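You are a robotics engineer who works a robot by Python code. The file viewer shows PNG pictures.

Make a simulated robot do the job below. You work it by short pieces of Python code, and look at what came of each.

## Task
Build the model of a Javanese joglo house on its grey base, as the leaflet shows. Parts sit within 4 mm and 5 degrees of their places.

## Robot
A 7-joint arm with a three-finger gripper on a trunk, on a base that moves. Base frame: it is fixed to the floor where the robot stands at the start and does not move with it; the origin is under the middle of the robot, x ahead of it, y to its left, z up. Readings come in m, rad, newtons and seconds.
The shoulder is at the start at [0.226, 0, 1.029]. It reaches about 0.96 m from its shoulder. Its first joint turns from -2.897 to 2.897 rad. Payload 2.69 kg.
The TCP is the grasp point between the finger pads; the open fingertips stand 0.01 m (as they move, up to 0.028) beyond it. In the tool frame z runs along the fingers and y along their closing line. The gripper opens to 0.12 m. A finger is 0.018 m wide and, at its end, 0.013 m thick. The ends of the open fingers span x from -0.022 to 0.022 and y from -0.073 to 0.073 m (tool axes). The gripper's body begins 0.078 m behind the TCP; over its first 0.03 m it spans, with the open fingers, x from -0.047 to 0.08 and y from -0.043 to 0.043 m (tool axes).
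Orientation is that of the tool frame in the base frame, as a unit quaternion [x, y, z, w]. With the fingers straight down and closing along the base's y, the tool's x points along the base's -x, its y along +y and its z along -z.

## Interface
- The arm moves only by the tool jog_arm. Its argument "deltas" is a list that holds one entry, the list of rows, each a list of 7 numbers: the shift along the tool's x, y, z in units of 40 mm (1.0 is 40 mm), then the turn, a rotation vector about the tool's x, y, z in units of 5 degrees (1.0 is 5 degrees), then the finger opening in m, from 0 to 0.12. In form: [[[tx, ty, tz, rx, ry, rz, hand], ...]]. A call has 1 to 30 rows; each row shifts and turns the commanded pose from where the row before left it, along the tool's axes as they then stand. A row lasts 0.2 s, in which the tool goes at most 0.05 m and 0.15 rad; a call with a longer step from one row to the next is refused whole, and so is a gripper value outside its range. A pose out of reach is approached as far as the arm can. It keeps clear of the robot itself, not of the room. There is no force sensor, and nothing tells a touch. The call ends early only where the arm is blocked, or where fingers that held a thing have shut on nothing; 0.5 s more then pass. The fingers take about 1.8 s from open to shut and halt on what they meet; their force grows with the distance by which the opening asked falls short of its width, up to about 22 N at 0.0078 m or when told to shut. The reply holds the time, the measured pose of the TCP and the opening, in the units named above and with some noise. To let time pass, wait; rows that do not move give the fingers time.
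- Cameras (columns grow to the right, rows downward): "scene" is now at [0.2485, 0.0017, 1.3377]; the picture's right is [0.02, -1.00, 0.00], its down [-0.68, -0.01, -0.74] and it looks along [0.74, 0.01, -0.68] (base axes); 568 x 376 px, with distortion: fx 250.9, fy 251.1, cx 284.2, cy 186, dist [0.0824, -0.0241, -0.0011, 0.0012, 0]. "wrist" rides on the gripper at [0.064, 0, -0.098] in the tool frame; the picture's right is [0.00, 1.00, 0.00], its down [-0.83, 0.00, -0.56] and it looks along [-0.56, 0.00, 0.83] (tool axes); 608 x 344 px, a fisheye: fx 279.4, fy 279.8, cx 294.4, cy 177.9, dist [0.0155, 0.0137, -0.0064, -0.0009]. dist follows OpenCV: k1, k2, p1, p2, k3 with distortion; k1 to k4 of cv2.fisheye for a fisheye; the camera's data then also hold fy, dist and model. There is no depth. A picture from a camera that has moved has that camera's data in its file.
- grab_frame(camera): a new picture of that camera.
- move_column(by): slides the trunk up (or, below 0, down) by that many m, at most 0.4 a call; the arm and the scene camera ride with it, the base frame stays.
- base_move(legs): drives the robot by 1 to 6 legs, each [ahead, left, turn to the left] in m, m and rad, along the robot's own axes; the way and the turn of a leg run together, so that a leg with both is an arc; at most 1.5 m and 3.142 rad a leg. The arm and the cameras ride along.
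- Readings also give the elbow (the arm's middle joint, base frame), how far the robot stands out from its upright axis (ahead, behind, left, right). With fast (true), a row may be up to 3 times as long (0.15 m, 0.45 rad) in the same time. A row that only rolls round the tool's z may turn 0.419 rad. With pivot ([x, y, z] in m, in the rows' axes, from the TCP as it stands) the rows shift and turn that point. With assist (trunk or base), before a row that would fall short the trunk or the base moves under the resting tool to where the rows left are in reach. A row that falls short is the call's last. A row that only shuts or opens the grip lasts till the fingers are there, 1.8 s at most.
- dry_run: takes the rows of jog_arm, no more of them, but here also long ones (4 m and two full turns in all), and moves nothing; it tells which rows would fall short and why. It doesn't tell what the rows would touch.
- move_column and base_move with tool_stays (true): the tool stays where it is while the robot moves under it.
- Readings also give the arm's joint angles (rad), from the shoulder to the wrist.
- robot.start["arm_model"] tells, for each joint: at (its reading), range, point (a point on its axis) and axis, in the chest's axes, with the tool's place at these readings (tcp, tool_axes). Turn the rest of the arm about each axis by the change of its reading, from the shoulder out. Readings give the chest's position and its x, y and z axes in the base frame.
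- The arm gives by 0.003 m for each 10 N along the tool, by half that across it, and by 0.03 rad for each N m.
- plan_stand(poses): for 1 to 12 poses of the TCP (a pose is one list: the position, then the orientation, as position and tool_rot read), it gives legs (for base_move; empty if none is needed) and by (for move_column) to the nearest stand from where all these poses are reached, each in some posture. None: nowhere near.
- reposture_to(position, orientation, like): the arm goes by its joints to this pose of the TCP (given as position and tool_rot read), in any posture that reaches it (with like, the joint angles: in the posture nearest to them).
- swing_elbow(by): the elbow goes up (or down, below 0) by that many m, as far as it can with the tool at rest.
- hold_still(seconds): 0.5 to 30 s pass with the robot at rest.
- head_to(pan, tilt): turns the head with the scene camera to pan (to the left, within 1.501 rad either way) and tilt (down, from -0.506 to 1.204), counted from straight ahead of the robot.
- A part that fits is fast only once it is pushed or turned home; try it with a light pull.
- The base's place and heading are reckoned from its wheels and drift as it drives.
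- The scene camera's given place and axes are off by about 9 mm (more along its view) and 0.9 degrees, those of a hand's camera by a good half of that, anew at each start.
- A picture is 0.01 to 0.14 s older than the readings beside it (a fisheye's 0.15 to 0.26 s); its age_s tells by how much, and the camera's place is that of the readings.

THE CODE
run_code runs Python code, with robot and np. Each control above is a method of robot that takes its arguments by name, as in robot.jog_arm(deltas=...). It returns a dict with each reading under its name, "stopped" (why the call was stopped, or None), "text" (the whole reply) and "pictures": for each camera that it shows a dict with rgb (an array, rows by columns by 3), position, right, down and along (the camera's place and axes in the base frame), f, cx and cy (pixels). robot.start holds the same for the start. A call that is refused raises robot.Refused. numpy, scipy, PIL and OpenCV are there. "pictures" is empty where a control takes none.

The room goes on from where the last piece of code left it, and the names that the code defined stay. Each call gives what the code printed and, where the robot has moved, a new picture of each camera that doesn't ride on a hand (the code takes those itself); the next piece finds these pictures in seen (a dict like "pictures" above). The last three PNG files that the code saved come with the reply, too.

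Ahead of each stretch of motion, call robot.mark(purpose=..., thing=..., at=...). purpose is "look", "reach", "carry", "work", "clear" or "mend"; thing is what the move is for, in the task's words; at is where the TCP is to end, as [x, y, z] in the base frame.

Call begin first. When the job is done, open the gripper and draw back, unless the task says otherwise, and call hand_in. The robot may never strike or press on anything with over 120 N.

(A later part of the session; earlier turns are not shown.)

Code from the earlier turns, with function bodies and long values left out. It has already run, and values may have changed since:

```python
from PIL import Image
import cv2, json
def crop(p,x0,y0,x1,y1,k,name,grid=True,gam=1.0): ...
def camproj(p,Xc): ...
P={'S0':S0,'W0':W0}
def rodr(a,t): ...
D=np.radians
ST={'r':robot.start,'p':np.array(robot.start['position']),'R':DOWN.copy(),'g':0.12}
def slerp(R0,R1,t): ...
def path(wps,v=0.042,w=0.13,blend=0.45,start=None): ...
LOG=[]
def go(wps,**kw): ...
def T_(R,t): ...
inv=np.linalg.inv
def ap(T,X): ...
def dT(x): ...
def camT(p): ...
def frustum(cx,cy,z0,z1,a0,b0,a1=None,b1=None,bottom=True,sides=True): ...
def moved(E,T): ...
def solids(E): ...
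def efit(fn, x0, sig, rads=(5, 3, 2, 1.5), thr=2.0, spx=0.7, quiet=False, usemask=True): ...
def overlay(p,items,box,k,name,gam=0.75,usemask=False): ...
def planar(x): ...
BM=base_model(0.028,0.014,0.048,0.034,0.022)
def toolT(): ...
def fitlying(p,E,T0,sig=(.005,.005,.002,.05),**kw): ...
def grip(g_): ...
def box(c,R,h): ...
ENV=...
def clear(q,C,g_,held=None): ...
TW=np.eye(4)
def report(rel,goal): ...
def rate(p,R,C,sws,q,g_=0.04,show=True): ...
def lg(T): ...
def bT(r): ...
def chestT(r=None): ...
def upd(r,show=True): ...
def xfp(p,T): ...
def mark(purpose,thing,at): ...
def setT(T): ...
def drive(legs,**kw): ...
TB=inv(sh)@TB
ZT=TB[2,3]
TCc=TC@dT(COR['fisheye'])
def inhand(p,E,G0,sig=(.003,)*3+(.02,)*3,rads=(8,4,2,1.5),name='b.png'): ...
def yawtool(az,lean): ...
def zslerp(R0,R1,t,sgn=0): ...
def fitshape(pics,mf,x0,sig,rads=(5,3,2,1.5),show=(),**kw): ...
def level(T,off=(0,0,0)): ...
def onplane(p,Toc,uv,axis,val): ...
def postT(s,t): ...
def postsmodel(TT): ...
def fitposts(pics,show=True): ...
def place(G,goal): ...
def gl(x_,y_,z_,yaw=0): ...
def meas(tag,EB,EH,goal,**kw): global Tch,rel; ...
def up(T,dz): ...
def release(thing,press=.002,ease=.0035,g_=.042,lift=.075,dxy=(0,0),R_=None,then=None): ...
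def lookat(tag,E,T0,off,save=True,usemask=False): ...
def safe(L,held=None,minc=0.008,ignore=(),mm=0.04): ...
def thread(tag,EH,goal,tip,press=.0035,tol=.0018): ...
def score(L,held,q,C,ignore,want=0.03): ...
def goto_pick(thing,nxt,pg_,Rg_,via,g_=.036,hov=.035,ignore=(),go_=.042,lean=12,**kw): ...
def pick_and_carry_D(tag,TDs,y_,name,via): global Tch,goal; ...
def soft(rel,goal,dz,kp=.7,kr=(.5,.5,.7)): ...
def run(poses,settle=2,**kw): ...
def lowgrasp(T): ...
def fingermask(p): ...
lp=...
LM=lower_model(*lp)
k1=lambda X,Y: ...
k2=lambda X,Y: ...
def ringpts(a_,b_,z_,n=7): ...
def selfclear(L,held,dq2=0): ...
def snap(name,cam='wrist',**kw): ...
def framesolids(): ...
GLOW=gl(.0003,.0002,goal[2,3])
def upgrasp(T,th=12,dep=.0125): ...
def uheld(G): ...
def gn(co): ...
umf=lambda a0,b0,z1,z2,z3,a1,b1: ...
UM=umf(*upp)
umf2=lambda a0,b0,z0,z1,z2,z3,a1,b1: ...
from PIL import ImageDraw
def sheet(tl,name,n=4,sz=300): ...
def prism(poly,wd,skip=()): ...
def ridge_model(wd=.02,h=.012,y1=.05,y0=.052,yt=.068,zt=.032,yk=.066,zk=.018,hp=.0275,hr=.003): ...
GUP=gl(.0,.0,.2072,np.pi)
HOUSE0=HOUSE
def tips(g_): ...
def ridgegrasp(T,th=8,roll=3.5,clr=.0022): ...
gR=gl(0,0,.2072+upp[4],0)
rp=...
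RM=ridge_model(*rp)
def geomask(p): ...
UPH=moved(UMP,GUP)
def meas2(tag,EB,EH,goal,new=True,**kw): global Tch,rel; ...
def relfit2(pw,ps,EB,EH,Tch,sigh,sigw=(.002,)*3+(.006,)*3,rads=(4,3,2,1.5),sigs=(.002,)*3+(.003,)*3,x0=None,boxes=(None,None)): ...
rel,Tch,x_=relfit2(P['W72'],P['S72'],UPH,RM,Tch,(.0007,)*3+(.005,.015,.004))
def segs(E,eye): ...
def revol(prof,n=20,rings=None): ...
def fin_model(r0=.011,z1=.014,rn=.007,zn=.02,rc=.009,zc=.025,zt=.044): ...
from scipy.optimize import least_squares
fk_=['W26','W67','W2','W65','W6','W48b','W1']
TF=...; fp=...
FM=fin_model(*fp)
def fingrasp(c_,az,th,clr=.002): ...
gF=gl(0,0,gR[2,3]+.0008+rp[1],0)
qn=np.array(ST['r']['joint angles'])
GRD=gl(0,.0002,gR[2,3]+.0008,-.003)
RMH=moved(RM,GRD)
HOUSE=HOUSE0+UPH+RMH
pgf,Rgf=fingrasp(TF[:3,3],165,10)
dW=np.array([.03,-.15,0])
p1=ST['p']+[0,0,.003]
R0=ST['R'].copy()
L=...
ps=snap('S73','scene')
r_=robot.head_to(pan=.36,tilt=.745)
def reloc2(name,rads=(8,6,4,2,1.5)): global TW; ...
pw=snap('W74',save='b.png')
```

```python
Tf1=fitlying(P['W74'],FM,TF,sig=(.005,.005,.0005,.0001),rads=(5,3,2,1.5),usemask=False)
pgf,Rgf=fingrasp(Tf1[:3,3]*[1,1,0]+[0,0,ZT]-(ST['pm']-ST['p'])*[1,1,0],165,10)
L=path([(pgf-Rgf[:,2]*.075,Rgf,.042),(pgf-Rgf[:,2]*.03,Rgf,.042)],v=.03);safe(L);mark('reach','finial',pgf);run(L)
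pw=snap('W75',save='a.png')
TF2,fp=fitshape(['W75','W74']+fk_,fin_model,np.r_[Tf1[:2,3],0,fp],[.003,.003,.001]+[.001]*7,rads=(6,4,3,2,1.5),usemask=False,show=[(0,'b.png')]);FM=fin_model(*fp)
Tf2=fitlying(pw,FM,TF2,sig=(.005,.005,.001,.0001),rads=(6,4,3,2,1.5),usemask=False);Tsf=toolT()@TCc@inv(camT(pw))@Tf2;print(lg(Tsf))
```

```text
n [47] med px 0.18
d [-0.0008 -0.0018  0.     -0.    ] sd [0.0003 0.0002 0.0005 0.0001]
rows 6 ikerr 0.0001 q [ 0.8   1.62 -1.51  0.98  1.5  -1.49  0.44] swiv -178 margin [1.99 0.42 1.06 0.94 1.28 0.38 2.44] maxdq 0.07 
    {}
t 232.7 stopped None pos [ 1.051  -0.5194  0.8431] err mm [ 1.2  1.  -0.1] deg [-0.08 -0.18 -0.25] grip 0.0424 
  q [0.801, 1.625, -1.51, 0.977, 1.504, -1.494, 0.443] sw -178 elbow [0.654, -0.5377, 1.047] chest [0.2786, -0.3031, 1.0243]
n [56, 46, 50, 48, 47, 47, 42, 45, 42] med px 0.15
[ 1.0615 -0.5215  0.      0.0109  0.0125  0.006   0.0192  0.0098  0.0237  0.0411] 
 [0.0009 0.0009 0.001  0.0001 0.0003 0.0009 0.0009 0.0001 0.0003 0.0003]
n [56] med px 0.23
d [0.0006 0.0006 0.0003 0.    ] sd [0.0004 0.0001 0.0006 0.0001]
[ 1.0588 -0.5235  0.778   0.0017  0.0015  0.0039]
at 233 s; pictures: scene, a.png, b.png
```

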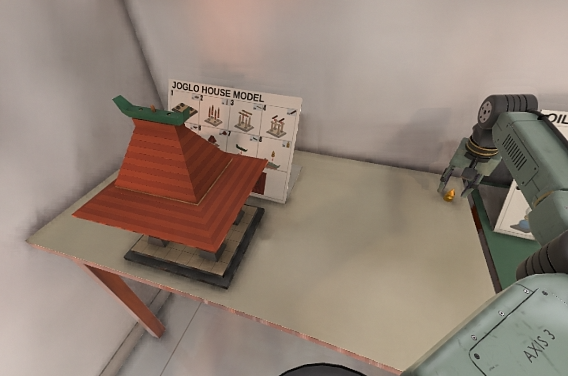

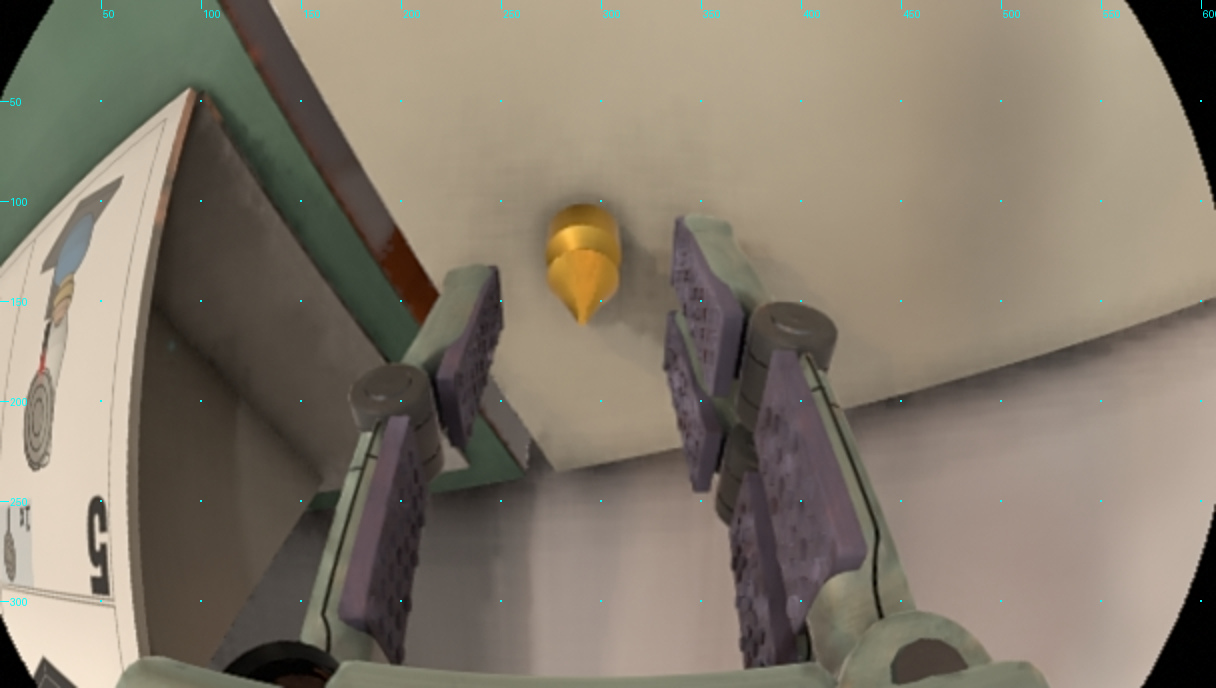

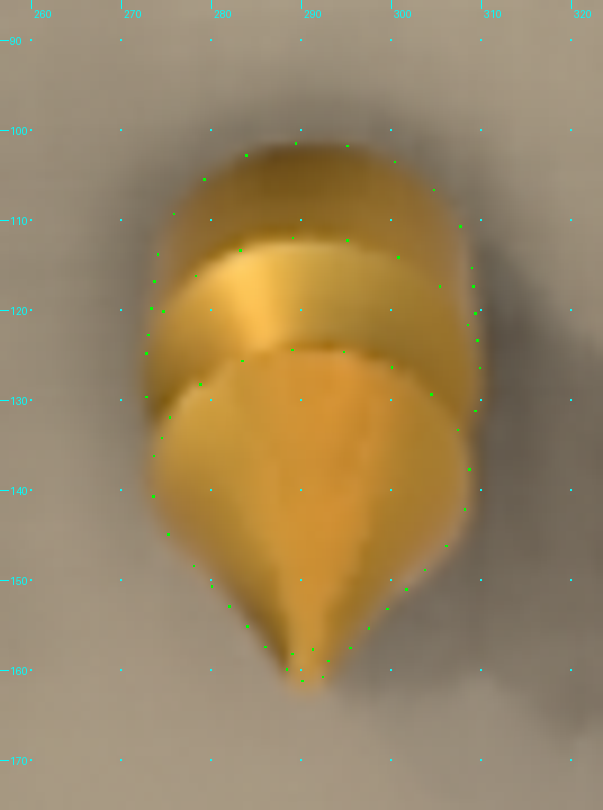

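```python
for uv in((247,133),(339.7,108.3),(335.7,156)):
    so=least_squares(lambda x:camproj(pw,ap(inv(TCc),np.array([[x[0],x[1],.0305]])))[0]-uv,[0,0]);print(so.x)
pgf,Rgf=fingrasp(Tsf[:3,3],165,10,clr=.0016);print(pgf-ST['p'])
mark('reach','finial',pgf);go([(pgf,Rgf,.034)],v=.016)
pw=snap('W76',save='a.png');Tf3=fitlying(pw,FM,Tf2,sig=(.003,.003,.001,.0001),rads=(6,4,3,2,1.5),usemask=False);Gf0=TCc@inv(camT(pw))@Tf3;cc=ap(Gf0,[0,0,.009]);print(cc,Gf0[:3,3])
assert abs(cc[0])<.0025 and abs(cc[1])<.0025 and cc[2]<.029
r_=grip(0.);pw=snap('W77',save='c.png');Tch=inhand(pw,FM,Gf0,sig=(.002,.002,.0007,.04,.04,.0001),rads=(6,4,3,2,1.5));GF=TCc@Tch;print(GF)
```

```text
[ 0.0071 -0.0228]
[0.0205 0.0229]
[-0.0061  0.0229]
[ 0.0047 -0.002  -0.0297]
t 234.2 stopped None pos [ 1.0558 -0.5211  0.8145] err mm [1.3 1.3 1. ] deg [-0.08  0.06  0.22] grip 0.0352 
  q [0.785, 1.58, -1.518, 0.949, 1.475, -1.459, 0.422] sw -178 elbow [0.6585, -0.5317, 1.028] chest [0.2786, -0.3031, 1.0243]
n [63] med px 0.32
d [-0.0017 -0.0005  0.0006 -0.    ] sd [0.0003 0.0001 0.0004 0.0001]
[ 0.0001 -0.0006  0.0265] [ 0.0017 -0.0006  0.0353]
t 235.5 stopped None pos [ 1.0568 -0.521   0.8143] err mm [2.3 1.4 0.8] deg [-0.1  -0.05  0.22] grip 0.0211 
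  q [0.789, 1.581, -1.518, 0.955, 1.475, -1.461, 0.424] sw -178 elbow [0.6542, -0.535, 1.0305] chest [0.2787, -0.3031, 1.0242]
n [65] med px 0.28
inhand [-0.0004  0.0009 -0.     -0.0061  0.0026 -0.    ] [0.0003 0.0002 0.0005 0.0063 0.0103 0.0001]
[[-0.9511  0.2539 -0.1758  0.0023]
 [ 0.2571  0.9664  0.0045  0.0002]
 [ 0.1711 -0.0409 -0.9844  0.0352]
 [ 0.      0.      0.      1.    ]]
at 236 s; pictures: scene, a.png, c.png, b.png
```

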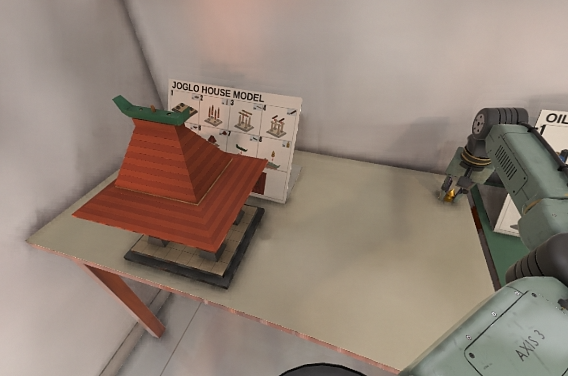

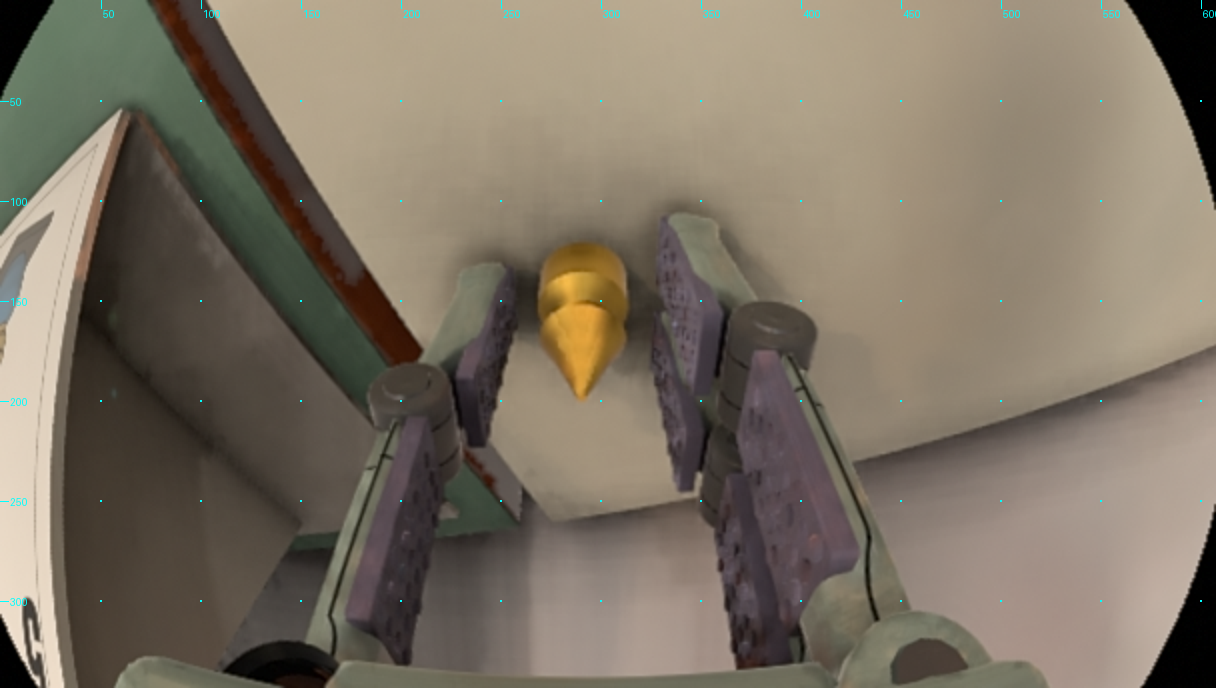

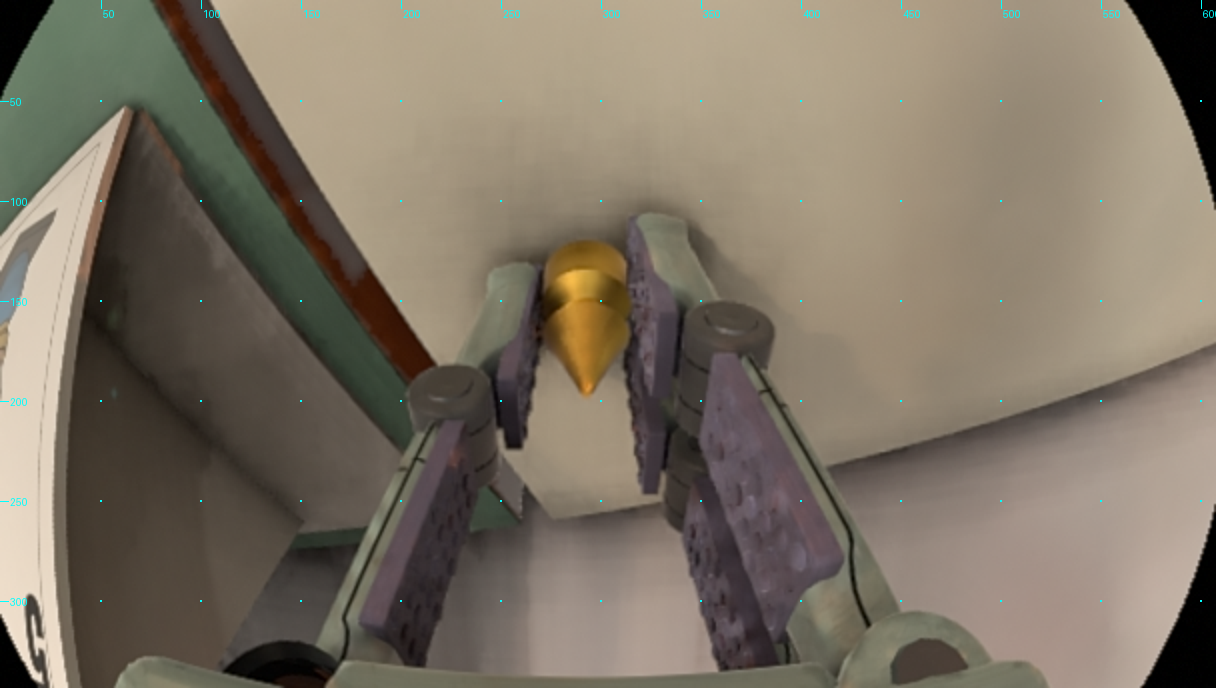

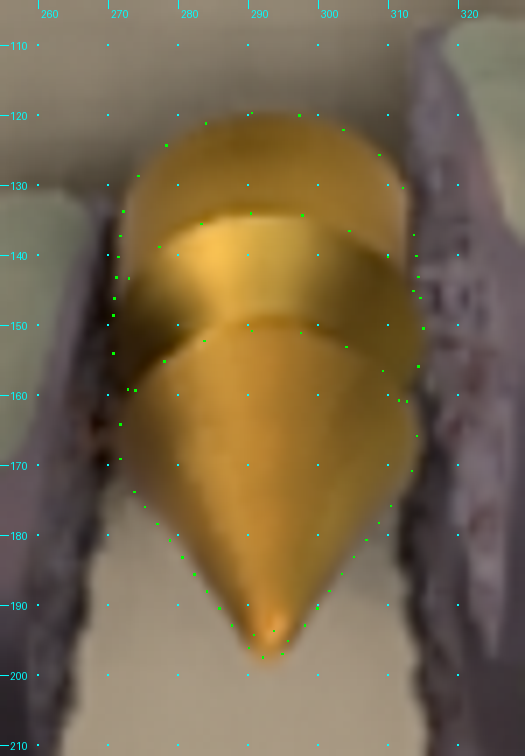

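```python
gF=gl(0,.0002,GRD[2,3]+rp[1],D(240-165)-.079);ppf,Rpf=place(GF,gF);SF=(.0006,.0006,.0006,.012,.012,.0001)
mark('carry','finial',ppf);go([(pgf+[-.004,.002,.025],Rgf,0)],v=.02)
Tg_=Tch.copy();pw=snap('W78',save='c.png');Tch=inhand(pw,FM,GF,sig=(.001,.001,.0007,.03,.03,.0001),rads=(6,4,3,2,1.5));sl=lg(inv(Tg_)@Tch);print('slip',sl,ST['r']['gripper_width']);assert np.linalg.norm(sl[:3])<.0012 and np.linalg.norm(sl[3:])<.03 and ST['r']['gripper_width']>.019
GF=TCc@Tch;ppf,Rpf=place(GF,gF);HF=[(*ap(GF,c_),.002,'held') for c_ in ringpts(.018,.018,.002,2)]
L=path([(pgf+[-.06,.05,.2],Rgf,0),([.75,-.19,ppf[2]+.03],rodr([.6,-.8,0],D(7))@zslerp(Rgf,Rpf,.65),0),(ppf+[-.015,-.03,.04],rodr([.9,-.4,0],D(4))@Rpf,0),(ppf+[0,0,.026],Rpf,0)],blend=.4)
safe(L,HF,mm=-1,minc=.01);run(L);Tg_=Tch.copy()
TOP=UPH+RMH
def meas3(tag,new=True,x0=np.zeros(18),rads=(8,6,4,3,2,1.5)):
    global rel,Tch,XF
    if new: snap('W'+tag);snap('S'+tag,'scene')
    pw,ps=P['W'+tag],P['S'+tag];geomask(ps);rel,Tch,XF=relfit2(pw,ps,TOP,FM,Tch,SF,sigw=(.003,)*3+(.006,)*3,rads=rads,x0=x0,boxes=(None,(40,60,125,135)));XF[6:12]=0;report(rel,gF)
meas3('79');print('slip',lg(inv(Tg_)@Tch));crop(P['W79'],0,0,608,344,2,'c.png')
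```

```text
t 236.6 stopped None pos [ 1.0512 -0.5201  0.839 ] err mm [0.7 0.3 0.5] deg [-0.08  0.06  0.22] grip 0.0211 
  q [0.799, 1.609, -1.491, 0.976, 1.484, -1.499, 0.433] sw -177 elbow [0.6528, -0.5368, 1.039] chest [0.2787, -0.3031, 1.0242]
n [63] med px 0.24
inhand [ 0.0002 -0.0001 -0.0001  0.0015 -0.0053 -0.    ] [0.0003 0.0002 0.0005 0.0064 0.01   0.0001]
slip [ 0.0002 -0.0001 -0.0001  0.0015 -0.0053 -0.    ] 0.0211
rows 23 ikerr 0.0001 q [-0.03  2.16 -1.13  1.36  2.03 -1.9   0.57] swiv 174 margin [1.88 0.   1.08 0.81 0.7  0.1  2.33] maxdq 0.14 
    {'horn-1/fing': (30, 20), 'up4/held': (29, 22), 'rid/held': (26, 22), 'horn-1/held': (21, 20)}
t 241.8 stopped None pos [0.6881 0.0857 1.1886] err mm [1.  0.4 1.2] deg [0.23 0.12 0.03] grip 0.0211 
  q [-0.031, 2.164, -1.136, 1.356, 2.032, -1.902, 0.569] sw 174 elbow [0.6702, -0.2633, 1.2358] chest [0.2792, -0.3027, 1.0248]
n [266, 54, 288, 15] med px 0.27
[[ 0.0002 -0.0026 -0.0012  0.0013  0.0013  0.0045]
 [-0.0002  0.0002  0.0002  0.0002  0.0018  0.    ]
 [-0.0018  0.0011  0.0008  0.0003  0.0016  0.0057]]
offset mm [-0.11  0.39 25.9 ] deg [0.26 0.37 0.03]
slip [-0.0002  0.0002  0.0002  0.0002  0.0018  0.    ]
at 242 s; pictures: scene, a.png, b.png, c.png
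```

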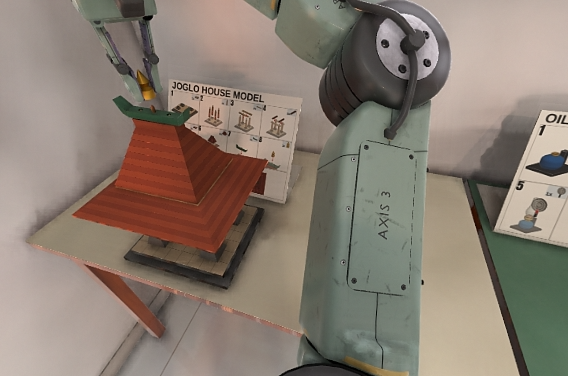

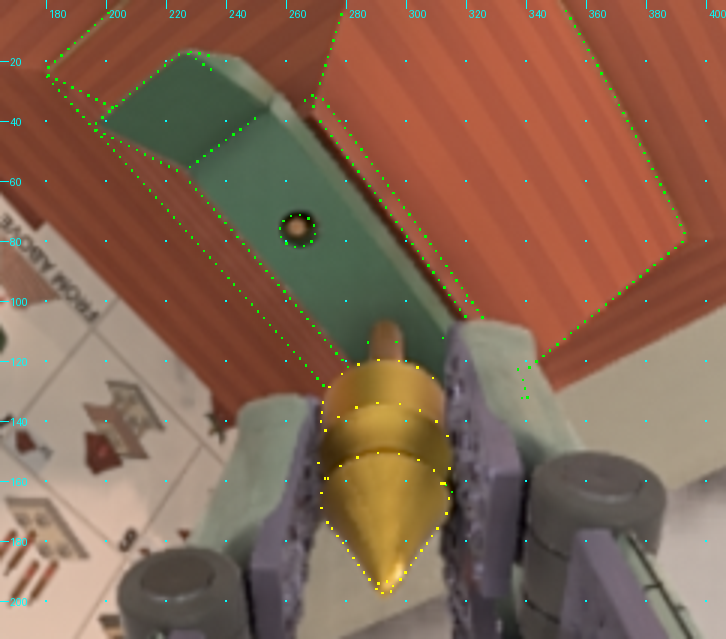

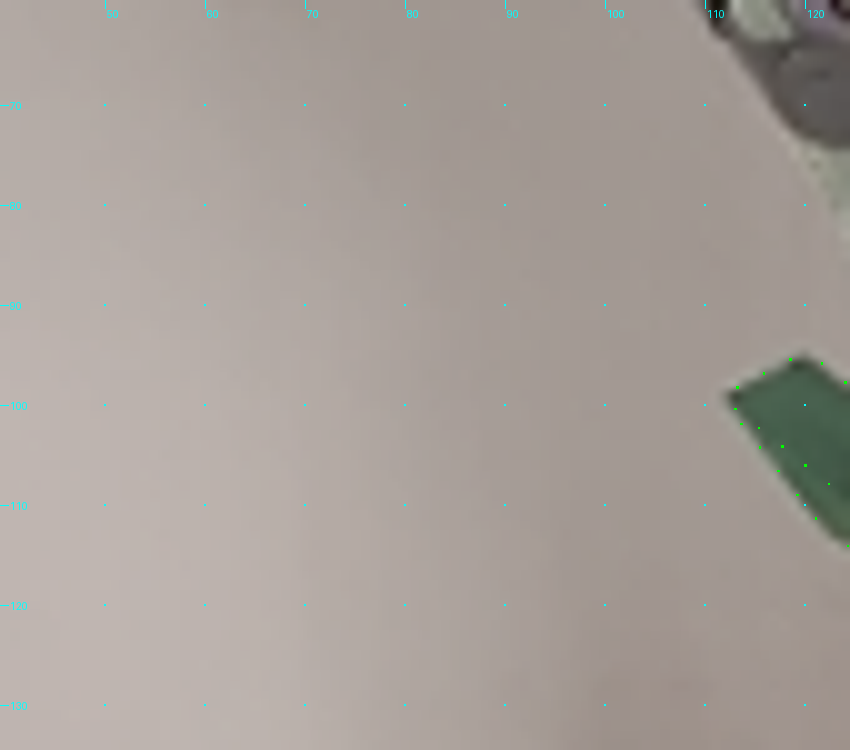

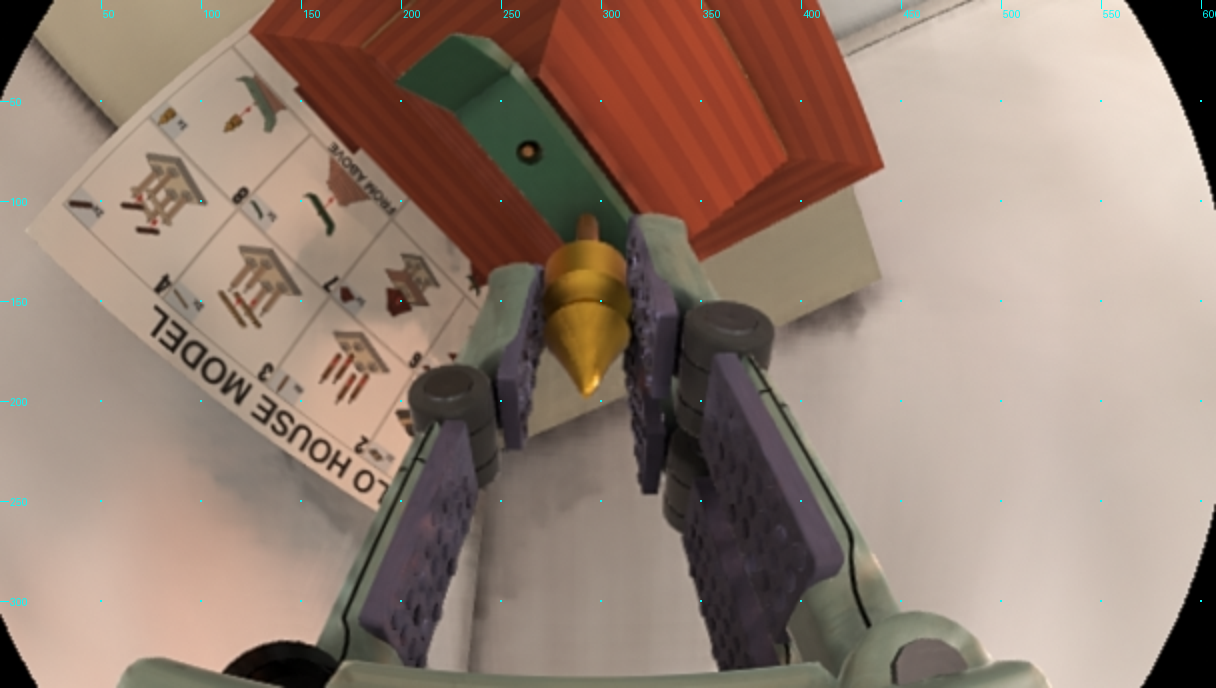

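```python
def meas3(tag,new=True,x0=np.zeros(18),rads=(6,4,3,2,1.5)):
    global rel,Tch,XF
    if new: snap('W'+tag);snap('S'+tag,'scene')
    pw,ps=P['W'+tag],P['S'+tag];geomask(ps);rel,Tch,XF=relfit2(pw,ps,TOP,FM,Tch,SF,sigw=(.003,)*3+(.006,)*3,rads=rads,x0=x0,boxes=(None,(105,60,205,135)));XF[6:12]=0;report(rel,gF)
go([soft(rel,gF,.012,kp=.7,kr=(0,0,0))],v=.012);meas3('80',x0=XF)
```

```text
t 242.8 stopped None pos [0.6875 0.0862 1.1744] err mm [0.3 1.2 0.9] deg [0.22 0.11 0.13] grip 0.0211 
  q [-0.017, 2.14, -1.138, 1.4, 2.023, -1.881, 0.586] sw 174 elbow [0.6717, -0.2688, 1.2305] chest [0.2792, -0.3026, 1.0248]
n [279, 55, 270, 13] med px 0.25
[[-0.0002 -0.0034 -0.0024 -0.0043 -0.0026  0.0061]
 [-0.0002  0.0001  0.0003  0.0019 -0.0002 -0.    ]
 [-0.0028  0.0021  0.0003  0.0009  0.0033  0.0085]]
offset mm [ 0.03 -0.32 11.97] deg [ 0.45  0.29 -0.08]
at 243 s; pictures: scene, a.png, b.png
```

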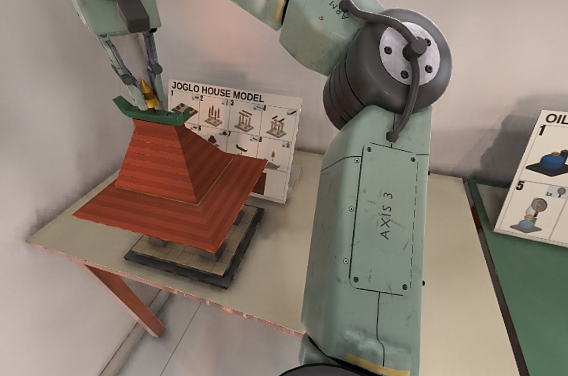

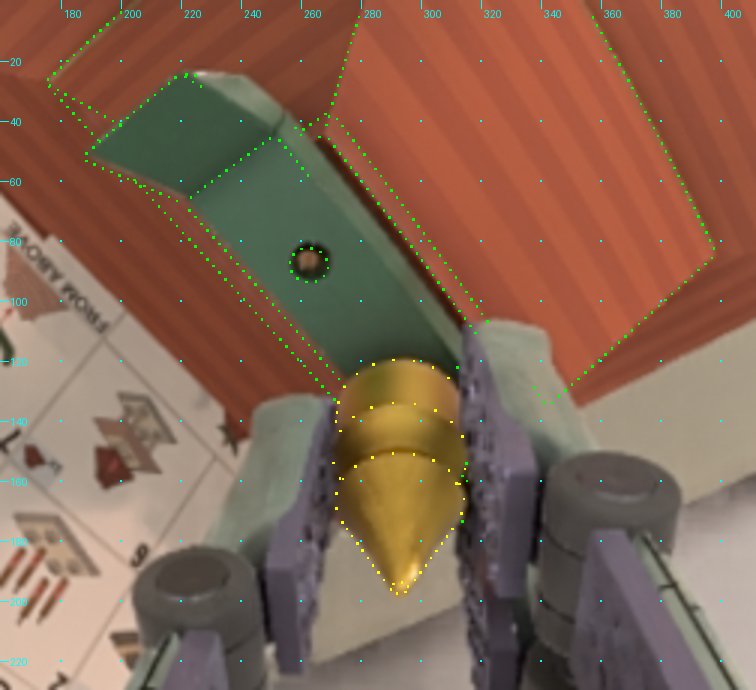

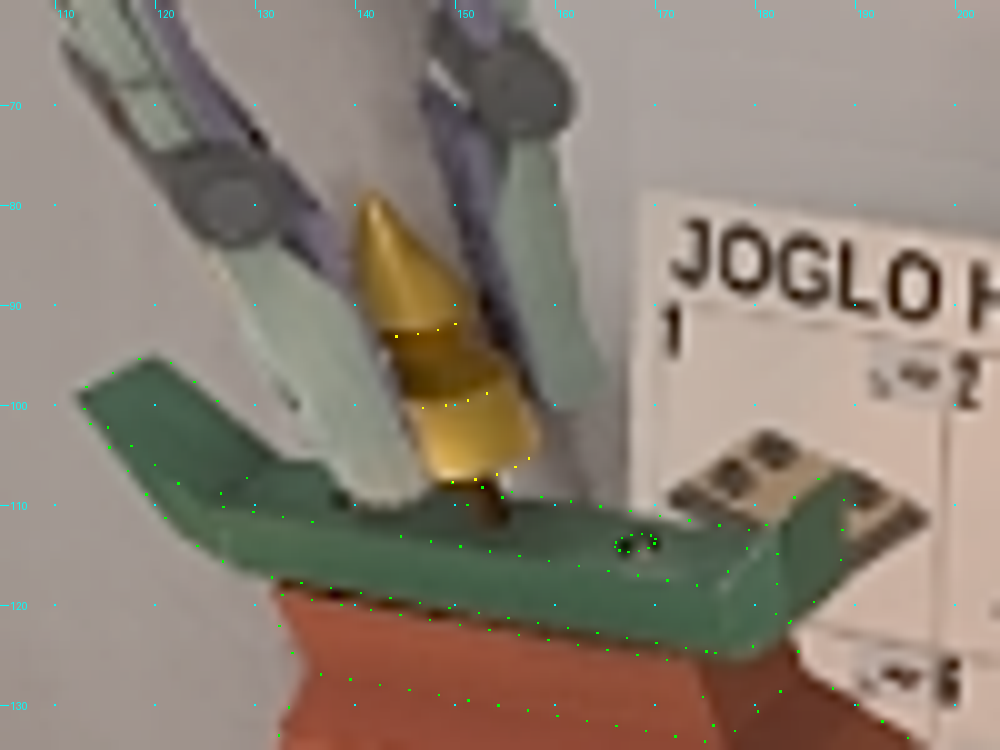

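```python
Tg_=Tch.copy();tg_=soft(rel,gF,-.003,kp=.4,kr=(0,0,0));mark('work','finial',tg_[0]);go([tg_],v=.007);meas3('81',x0=XF*.7);print('slip',lg(inv(Tg_)@Tch))
```

```text
t 244.1 stopped None pos [0.6883 0.0875 1.1614] err mm [1.2 2.4 2.8] deg [0.23 0.12 0.03] grip 0.0211 
  q [-0.007, 2.119, -1.138, 1.44, 2.012, -1.862, 0.604] sw 174 elbow [0.6773, -0.2709, 1.2245] chest [0.2791, -0.3027, 1.0249]
n [315, 51, 244, 12] med px 0.25
[[ 0.001  -0.0034 -0.0019 -0.0097 -0.0023 -0.0055]
 [ 0.0003 -0.0001 -0.0002 -0.0048  0.0006 -0.    ]
 [-0.0029  0.0022 -0.0007  0.0009  0.004   0.0078]]
offset mm [-0.27 -0.18  0.75] deg [ 0.43 -0.47  0.18]
slip [ 0.0003 -0.0001 -0.0002 -0.0048  0.0006 -0.    ]
at 244 s; pictures: scene, a.png, b.png
```

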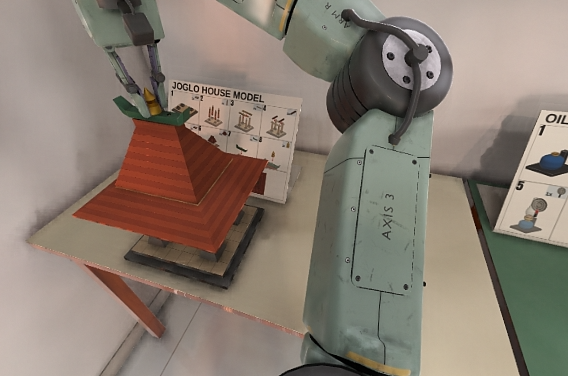

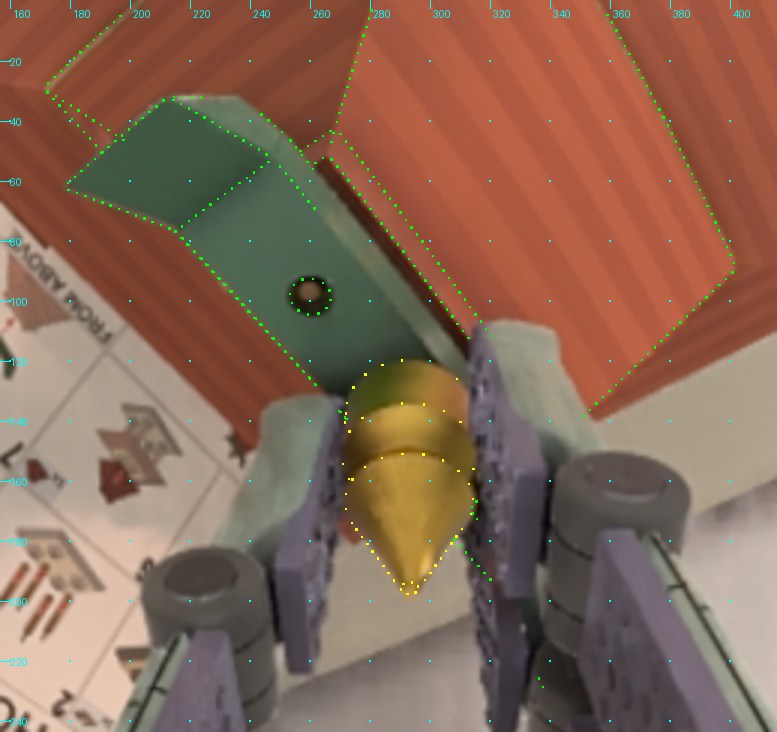

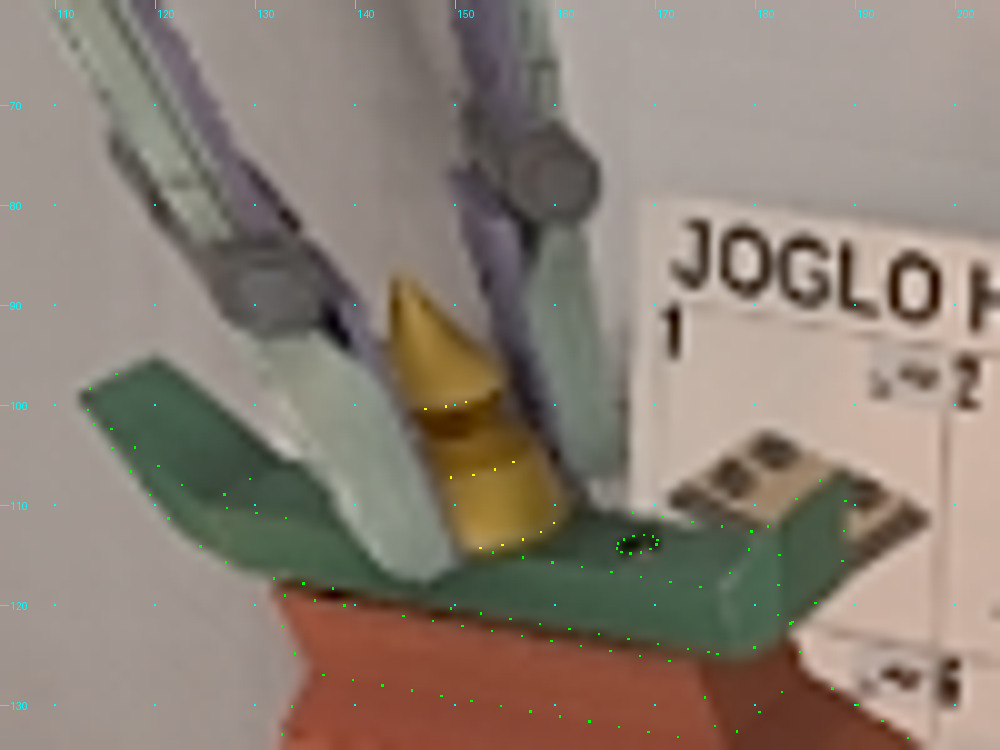

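```python
ENV['fin']=box(ap(TB@gF,[0,0,.013]),(TB@gl(0,0,0,D(240)-.079))[:3,:3],[.011,.011,.013]);ENV['fintip']=box(ap(TB@gF,[0,0,.034]),ENV['fin'][1],[.006,.006,.008])
p1=ST['p']+[0,.0005,.0025];R0=ST['R'].copy();pe=np.array([.72,-.17,1.10]);Re=yawtool(262,30)
L=path([(p1+[-.004,-.007,.06],rodr([.866,-.5,0],D(7))@R0,.05),(p1+[0,-.10,.06],slerp(R0,Re,.65),.08),(pe,Re,.12)],start=(p1,R0,.05),v=.035)
safe(L,ignore=('rid/fing',),mm=-1,minc=.006);print(np.round([l[0]-p1 for l in L[:6]],3))
mark('clear','finial',pe);run([(p1,R0,0),(p1,R0,.05)]);run(L)
pw=snap('W82',save='a.png');ps=snap('S82','scene');crop(ps,55,65,315,300,4,'b.png',grid=False)
```

```text
rows 12 ikerr 0.0001 q [ 0.7   1.5  -0.65  2.07  2.   -1.87  0.08] swiv -142 margin [2.16 0.01 1.45 0.5  0.82 0.13 2.4 ] maxdq 0.10 
    {'up4/fing': (25, 0), 'rid/fing': (24, 0), 'horn-1/fing': (28, 0), 'horn1/fing': (20, 0), 'fin/fing': (11, 0), 'fintip/fing': (16, 0)}
[[-0.001 -0.001  0.012]
 [-0.002 -0.004  0.036]
 [-0.003 -0.027  0.057]
 [-0.002 -0.06   0.06 ]
 [ 0.001 -0.092  0.053]
 [ 0.006 -0.122  0.038]]
t 245.4 stopped None pos [0.6895 0.0873 1.161 ] err mm [ 2.4  1.7 -0.1] deg [0.23 0.12 0.03] grip 0.0503 
  q [-0.007, 2.119, -1.138, 1.436, 2.011, -1.864, 0.6] sw 175 elbow [0.6773, -0.2709, 1.2245] chest [0.2793, -0.3026, 1.0248]
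t 248.3 stopped None pos [ 0.7217 -0.1678  1.1016] err mm [1.7 2.2 1.6] deg [ 0.06 -0.05  0.  ] grip 0.12 
  q [0.819, 1.613, -0.749, 2.061, 2.077, -1.721, 0.009] sw -153 elbow [0.6383, -0.5502, 1.0652] chest [0.2793, -0.3025, 1.025]
at 248 s; pictures: scene, a.png, b.png
```

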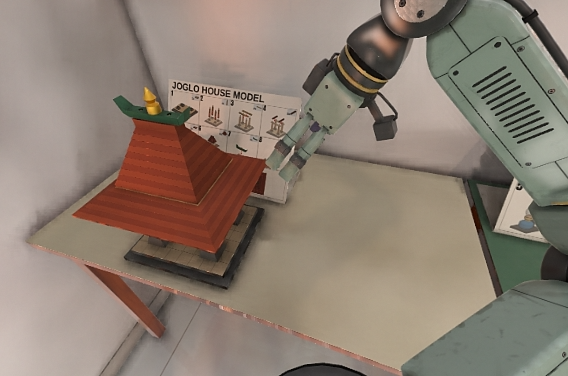

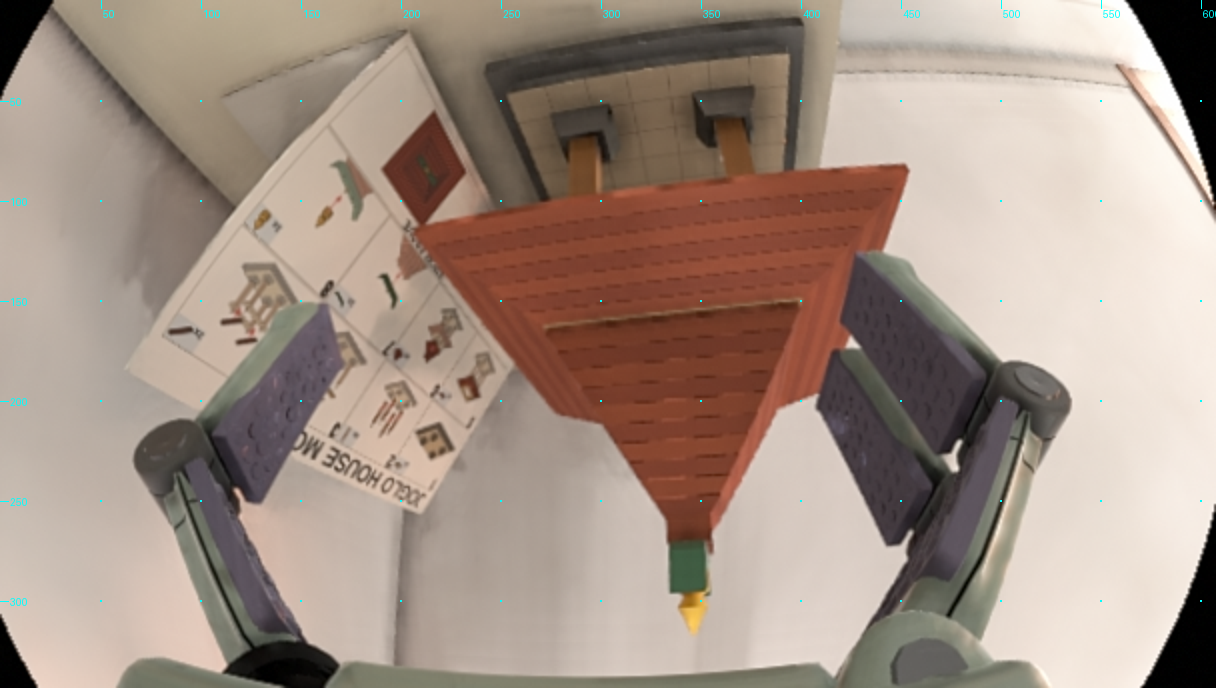

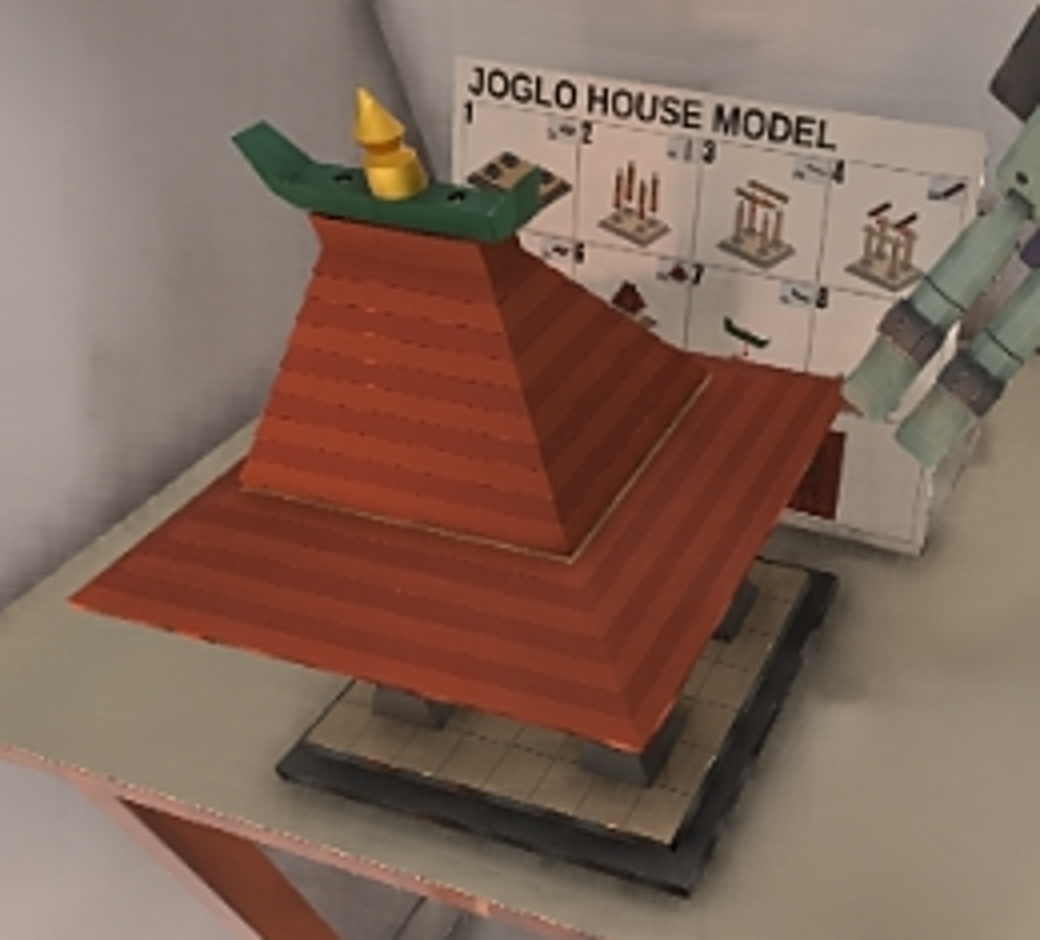

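```python
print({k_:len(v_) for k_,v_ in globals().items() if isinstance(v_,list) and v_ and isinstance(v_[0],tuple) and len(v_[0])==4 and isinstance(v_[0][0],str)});print(lg(GLOW))
im=Image.fromarray(np.clip(255*(P['W82']['rgb']/255.)**.75,0,255).astype(np.uint8)[0:330,190:470][::-1,::-1].copy()).resize((840,990),Image.BICUBIC);im.save('a.png')
```

```text
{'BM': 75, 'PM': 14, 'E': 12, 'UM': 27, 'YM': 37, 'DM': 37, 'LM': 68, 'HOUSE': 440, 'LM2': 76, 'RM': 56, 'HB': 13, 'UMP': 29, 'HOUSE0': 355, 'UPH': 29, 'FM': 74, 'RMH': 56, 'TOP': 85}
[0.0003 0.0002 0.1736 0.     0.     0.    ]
at 248 s; pictures: a.png
```

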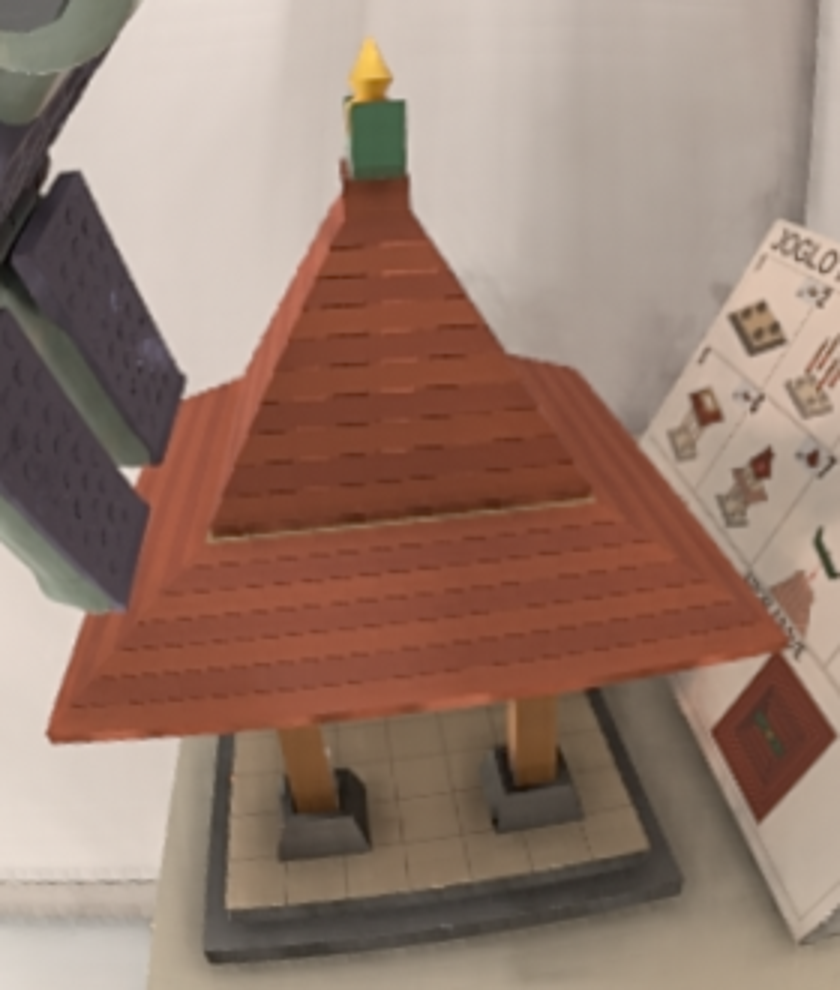

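```python
parts=[('lower roof',LM,gl(0,0,GLOW[2,3])),('upper roof',UM,GUP),('ridge',RM,gl(0,0,GRD[2,3])),('finial',FM,gl(0,0,gF[2,3]))]
vp=[P['W82'],P['S82']];geomask(vp[1]);m_=np.zeros((344,608),np.uint8);cv2.fillPoly(m_,[np.int32([(423,122),(608,122),(608,344),(400,344),(402,190)])],1);m_[325:]=1;vp[0]['mask']=m_>0
def fnv(x):
    Ts_=[g_@dT(x[12+6*i:18+6*i]) for i,(_,_,g_) in enumerate(parts)];E_=BM+sum([moved(m,T) for (_,m,_),T in zip(parts,Ts_)],[])+solids(HOUSE0[75:131])
    return [(p,E_,inv(camT(p)@dT(x[6*i:6*i+6]))@TB) for i,p in enumerate(vp)]
sg=np.r_[[.002]*3,[.004]*3,[.002]*3,[.004]*3,np.tile([.004]*3+[.03]*3,4)];sg[-1]=1e-4
x_,sd_=efit(fnv,np.zeros(36),sg,rads=(4,3,2,1.5));print(x_[:12])
for i,(n_,_,g_) in enumerate(parts):print(n_,'mm',np.round(g_[:3,:3]@x_[12+6*i:15+6*i]*1e3,1),'+-',np.round(sd_[12+6*i:15+6*i]*1e3,1),'deg',np.round(np.degrees(x_[15+6*i:18+6*i]),1))
o_=fnv(x_);overlay(vp[0],[o_[0][1:]],None,None,'a.png',usemask=True);overlay(vp[1],[o_[1][1:]],None,None,'b.png',usemask=True)
print({k_:round(v_,3) for k_,v_ in clear(np.array(ST['r']['joint angles']),chestT(),.12).items()})
```

```text
n [1041, 811] med px 0.18
[ 0.0021  0.0002  0.001   0.0067 -0.0032  0.      0.0009  0.0007  0.0022  0.0001 -0.0024  0.0027]
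lower roof mm [ 1.1  0.7 -0.5] +- [0.3 0.4 0.4] deg [-0.3  0.1  0.3]
upper roof mm [ 0.8 -0.7 -0.3] +- [0.3 0.4 0.3] deg [ 0.2 -0.1  0.4]
ridge mm [ 1.7 -0.5 -0.5] +- [0.6 0.7 0.4] deg [-0.2 -0.9  0.4]
finial mm [ 2.9 -0.2 -0.7] +- [0.7 0.8 0.4] deg [-0.6 -0.6 -0. ]
{}
at 248 s; pictures: a.png, b.png
```

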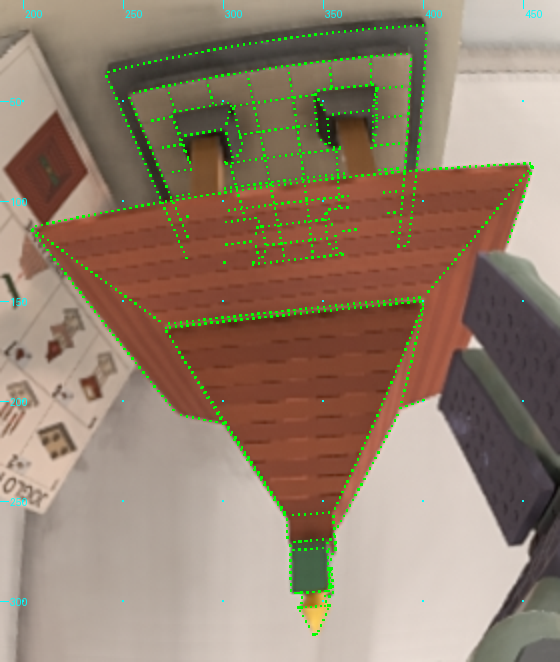

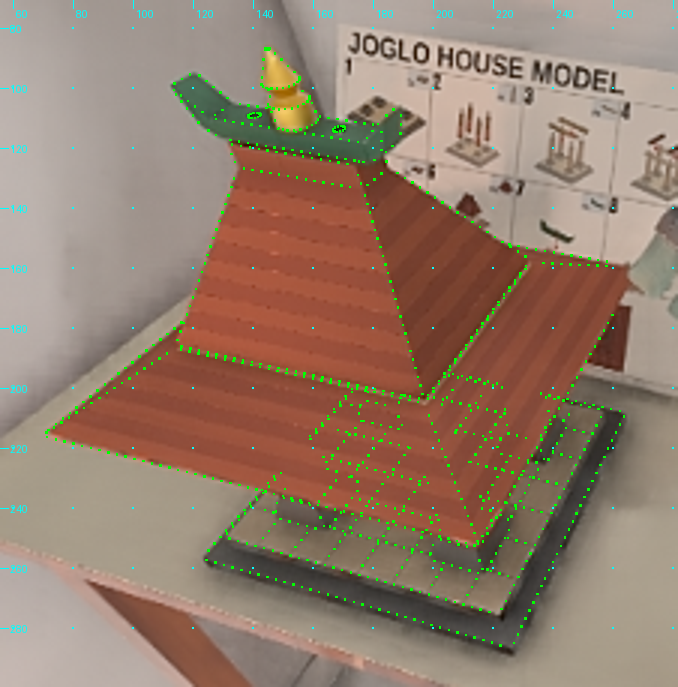

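```python
LSOL=solids(frustum(0,0,lp[2],lp[3]-.001,lp[0]-.001,lp[1]-.001,lp[4],lp[5]))+solids(frustum(0,0,.0005,lp[2]+.0008,lp[0]-.004,lp[1]-.004))
LM3=frustum(0,0,0,lp[2],lp[0],lp[1],sides=False)
parts[0]=('lower roof',LM+LSOL,parts[0][2])
snap('W83');snap('S83','scene');geomask(P['S83']);P['W83']['mask']=m_>0
for tag in('82','83'):
    vp=[P['W'+tag],P['S'+tag]]
    for cs in(1,3):
        s2=sg.copy();s2[:12]*=cs
        x_,sd_=efit(fnv,np.zeros(36),s2,rads=(4,3,2,1.5));print(tag,cs,x_[:12])
        for i,(n_,_,g_) in enumerate(parts):print('  ',n_,'mm',np.round(g_[:3,:3]@x_[12+6*i:15+6*i]*1e3,1),'+-',np.round(sd_[12+6*i:15+6*i]*1e3,1),'deg',np.round(np.degrees(g_[:3,:3]@x_[15+6*i:18+6*i]),1))
o_=fnv(x_);overlay(vp[0],[o_[0][1:]],(315,245,375,325),10,'a.png',usemask=True);overlay(vp[1],[o_[1][1:]],(105,70,205,135),9,'b.png',usemask=True);overlay(vp[0],[o_[0][1:]],(200,0,460,180),4,'c.png',usemask=True)
```

```text
n [991, 766] med px 0.17
82 1 [ 0.0019 -0.0003  0.0007  0.0053 -0.0029  0.0005  0.0013  0.0007  0.0021 -0.0001 -0.0029  0.0035]
   lower roof mm [ 1.1  0.5 -0.4] +- [0.3 0.4 0.4] deg [-0.2  0.1  0.3]
   upper roof mm [ 0.8 -0.9 -0.1] +- [0.3 0.5 0.3] deg [-0.1  0.1  0.3]
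   ridge mm [ 1.8 -0.8 -0.4] +- [0.6 0.7 0.4] deg [-0.2 -1.1  0.4]
   finial mm [ 3.1 -0.5 -0.6] +- [0.7 0.9 0.4] deg [-0.7 -0.7  0. ]
n [987, 767] med px 0.17
82 3 [ 0.0025 -0.0006  0.0006  0.0048 -0.0043 -0.      0.0023  0.0014  0.0027  0.0008 -0.0046  0.0039]
   lower roof mm [ 1.   0.3 -0.3] +- [0.4 0.4 0.4] deg [-0.2  0.1  0.3]
   upper roof mm [ 0.6 -1.3 -0.1] +- [0.4 0.5 0.4] deg [-0.1  0.1  0.3]
   ridge mm [ 1.5 -1.3 -0.4] +- [0.8 0.9 0.4] deg [-0.1 -1.1  0.3]
   finial mm [ 2.8 -1.  -0.6] +- [0.8 1.  0.4] deg [-0.6 -0.7  0. ]
n [988, 765] med px 0.17
83 1 [ 0.0019 -0.0003  0.0007  0.0053 -0.0029  0.0006  0.0013  0.0007  0.0021 -0.0001 -0.0028  0.0036]
   lower roof mm [ 1.1  0.5 -0.4] +- [0.3 0.4 0.4] deg [-0.2  0.1  0.3]
   upper roof mm [ 0.8 -0.9 -0.1] +- [0.3 0.5 0.3] deg [-0.1  0.1  0.3]
   ridge mm [ 1.8 -0.9 -0.4] +- [0.6 0.7 0.4] deg [-0.1 -0.9  0.4]
   finial mm [ 3.1 -0.5 -0.6] +- [0.7 0.9 0.4] deg [-0.7 -0.7 -0. ]
n [988, 769] med px 0.17
83 3 [ 0.0025 -0.0005  0.0006  0.0048 -0.0043  0.0001  0.0022  0.0014  0.0026  0.0009 -0.0044  0.0039]
   lower roof mm [ 1.   0.3 -0.3] +- [0.4 0.4 0.4] deg [-0.2  0.1  0.3]
   upper roof mm [ 0.7 -1.2 -0.1] +- [0.4 0.5 0.4] deg [-0.1  0.1  0.3]
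   ridge mm [ 1.3 -1.4 -0.4] +- [0.8 0.9 0.4] deg [-0.1 -0.8  0.4]
   finial mm [ 2.8 -1.  -0.6] +- [0.8 1.  0.4] deg [-0.6 -0.8 -0. ]
at 248 s; pictures: a.png, b.png, c.png
```

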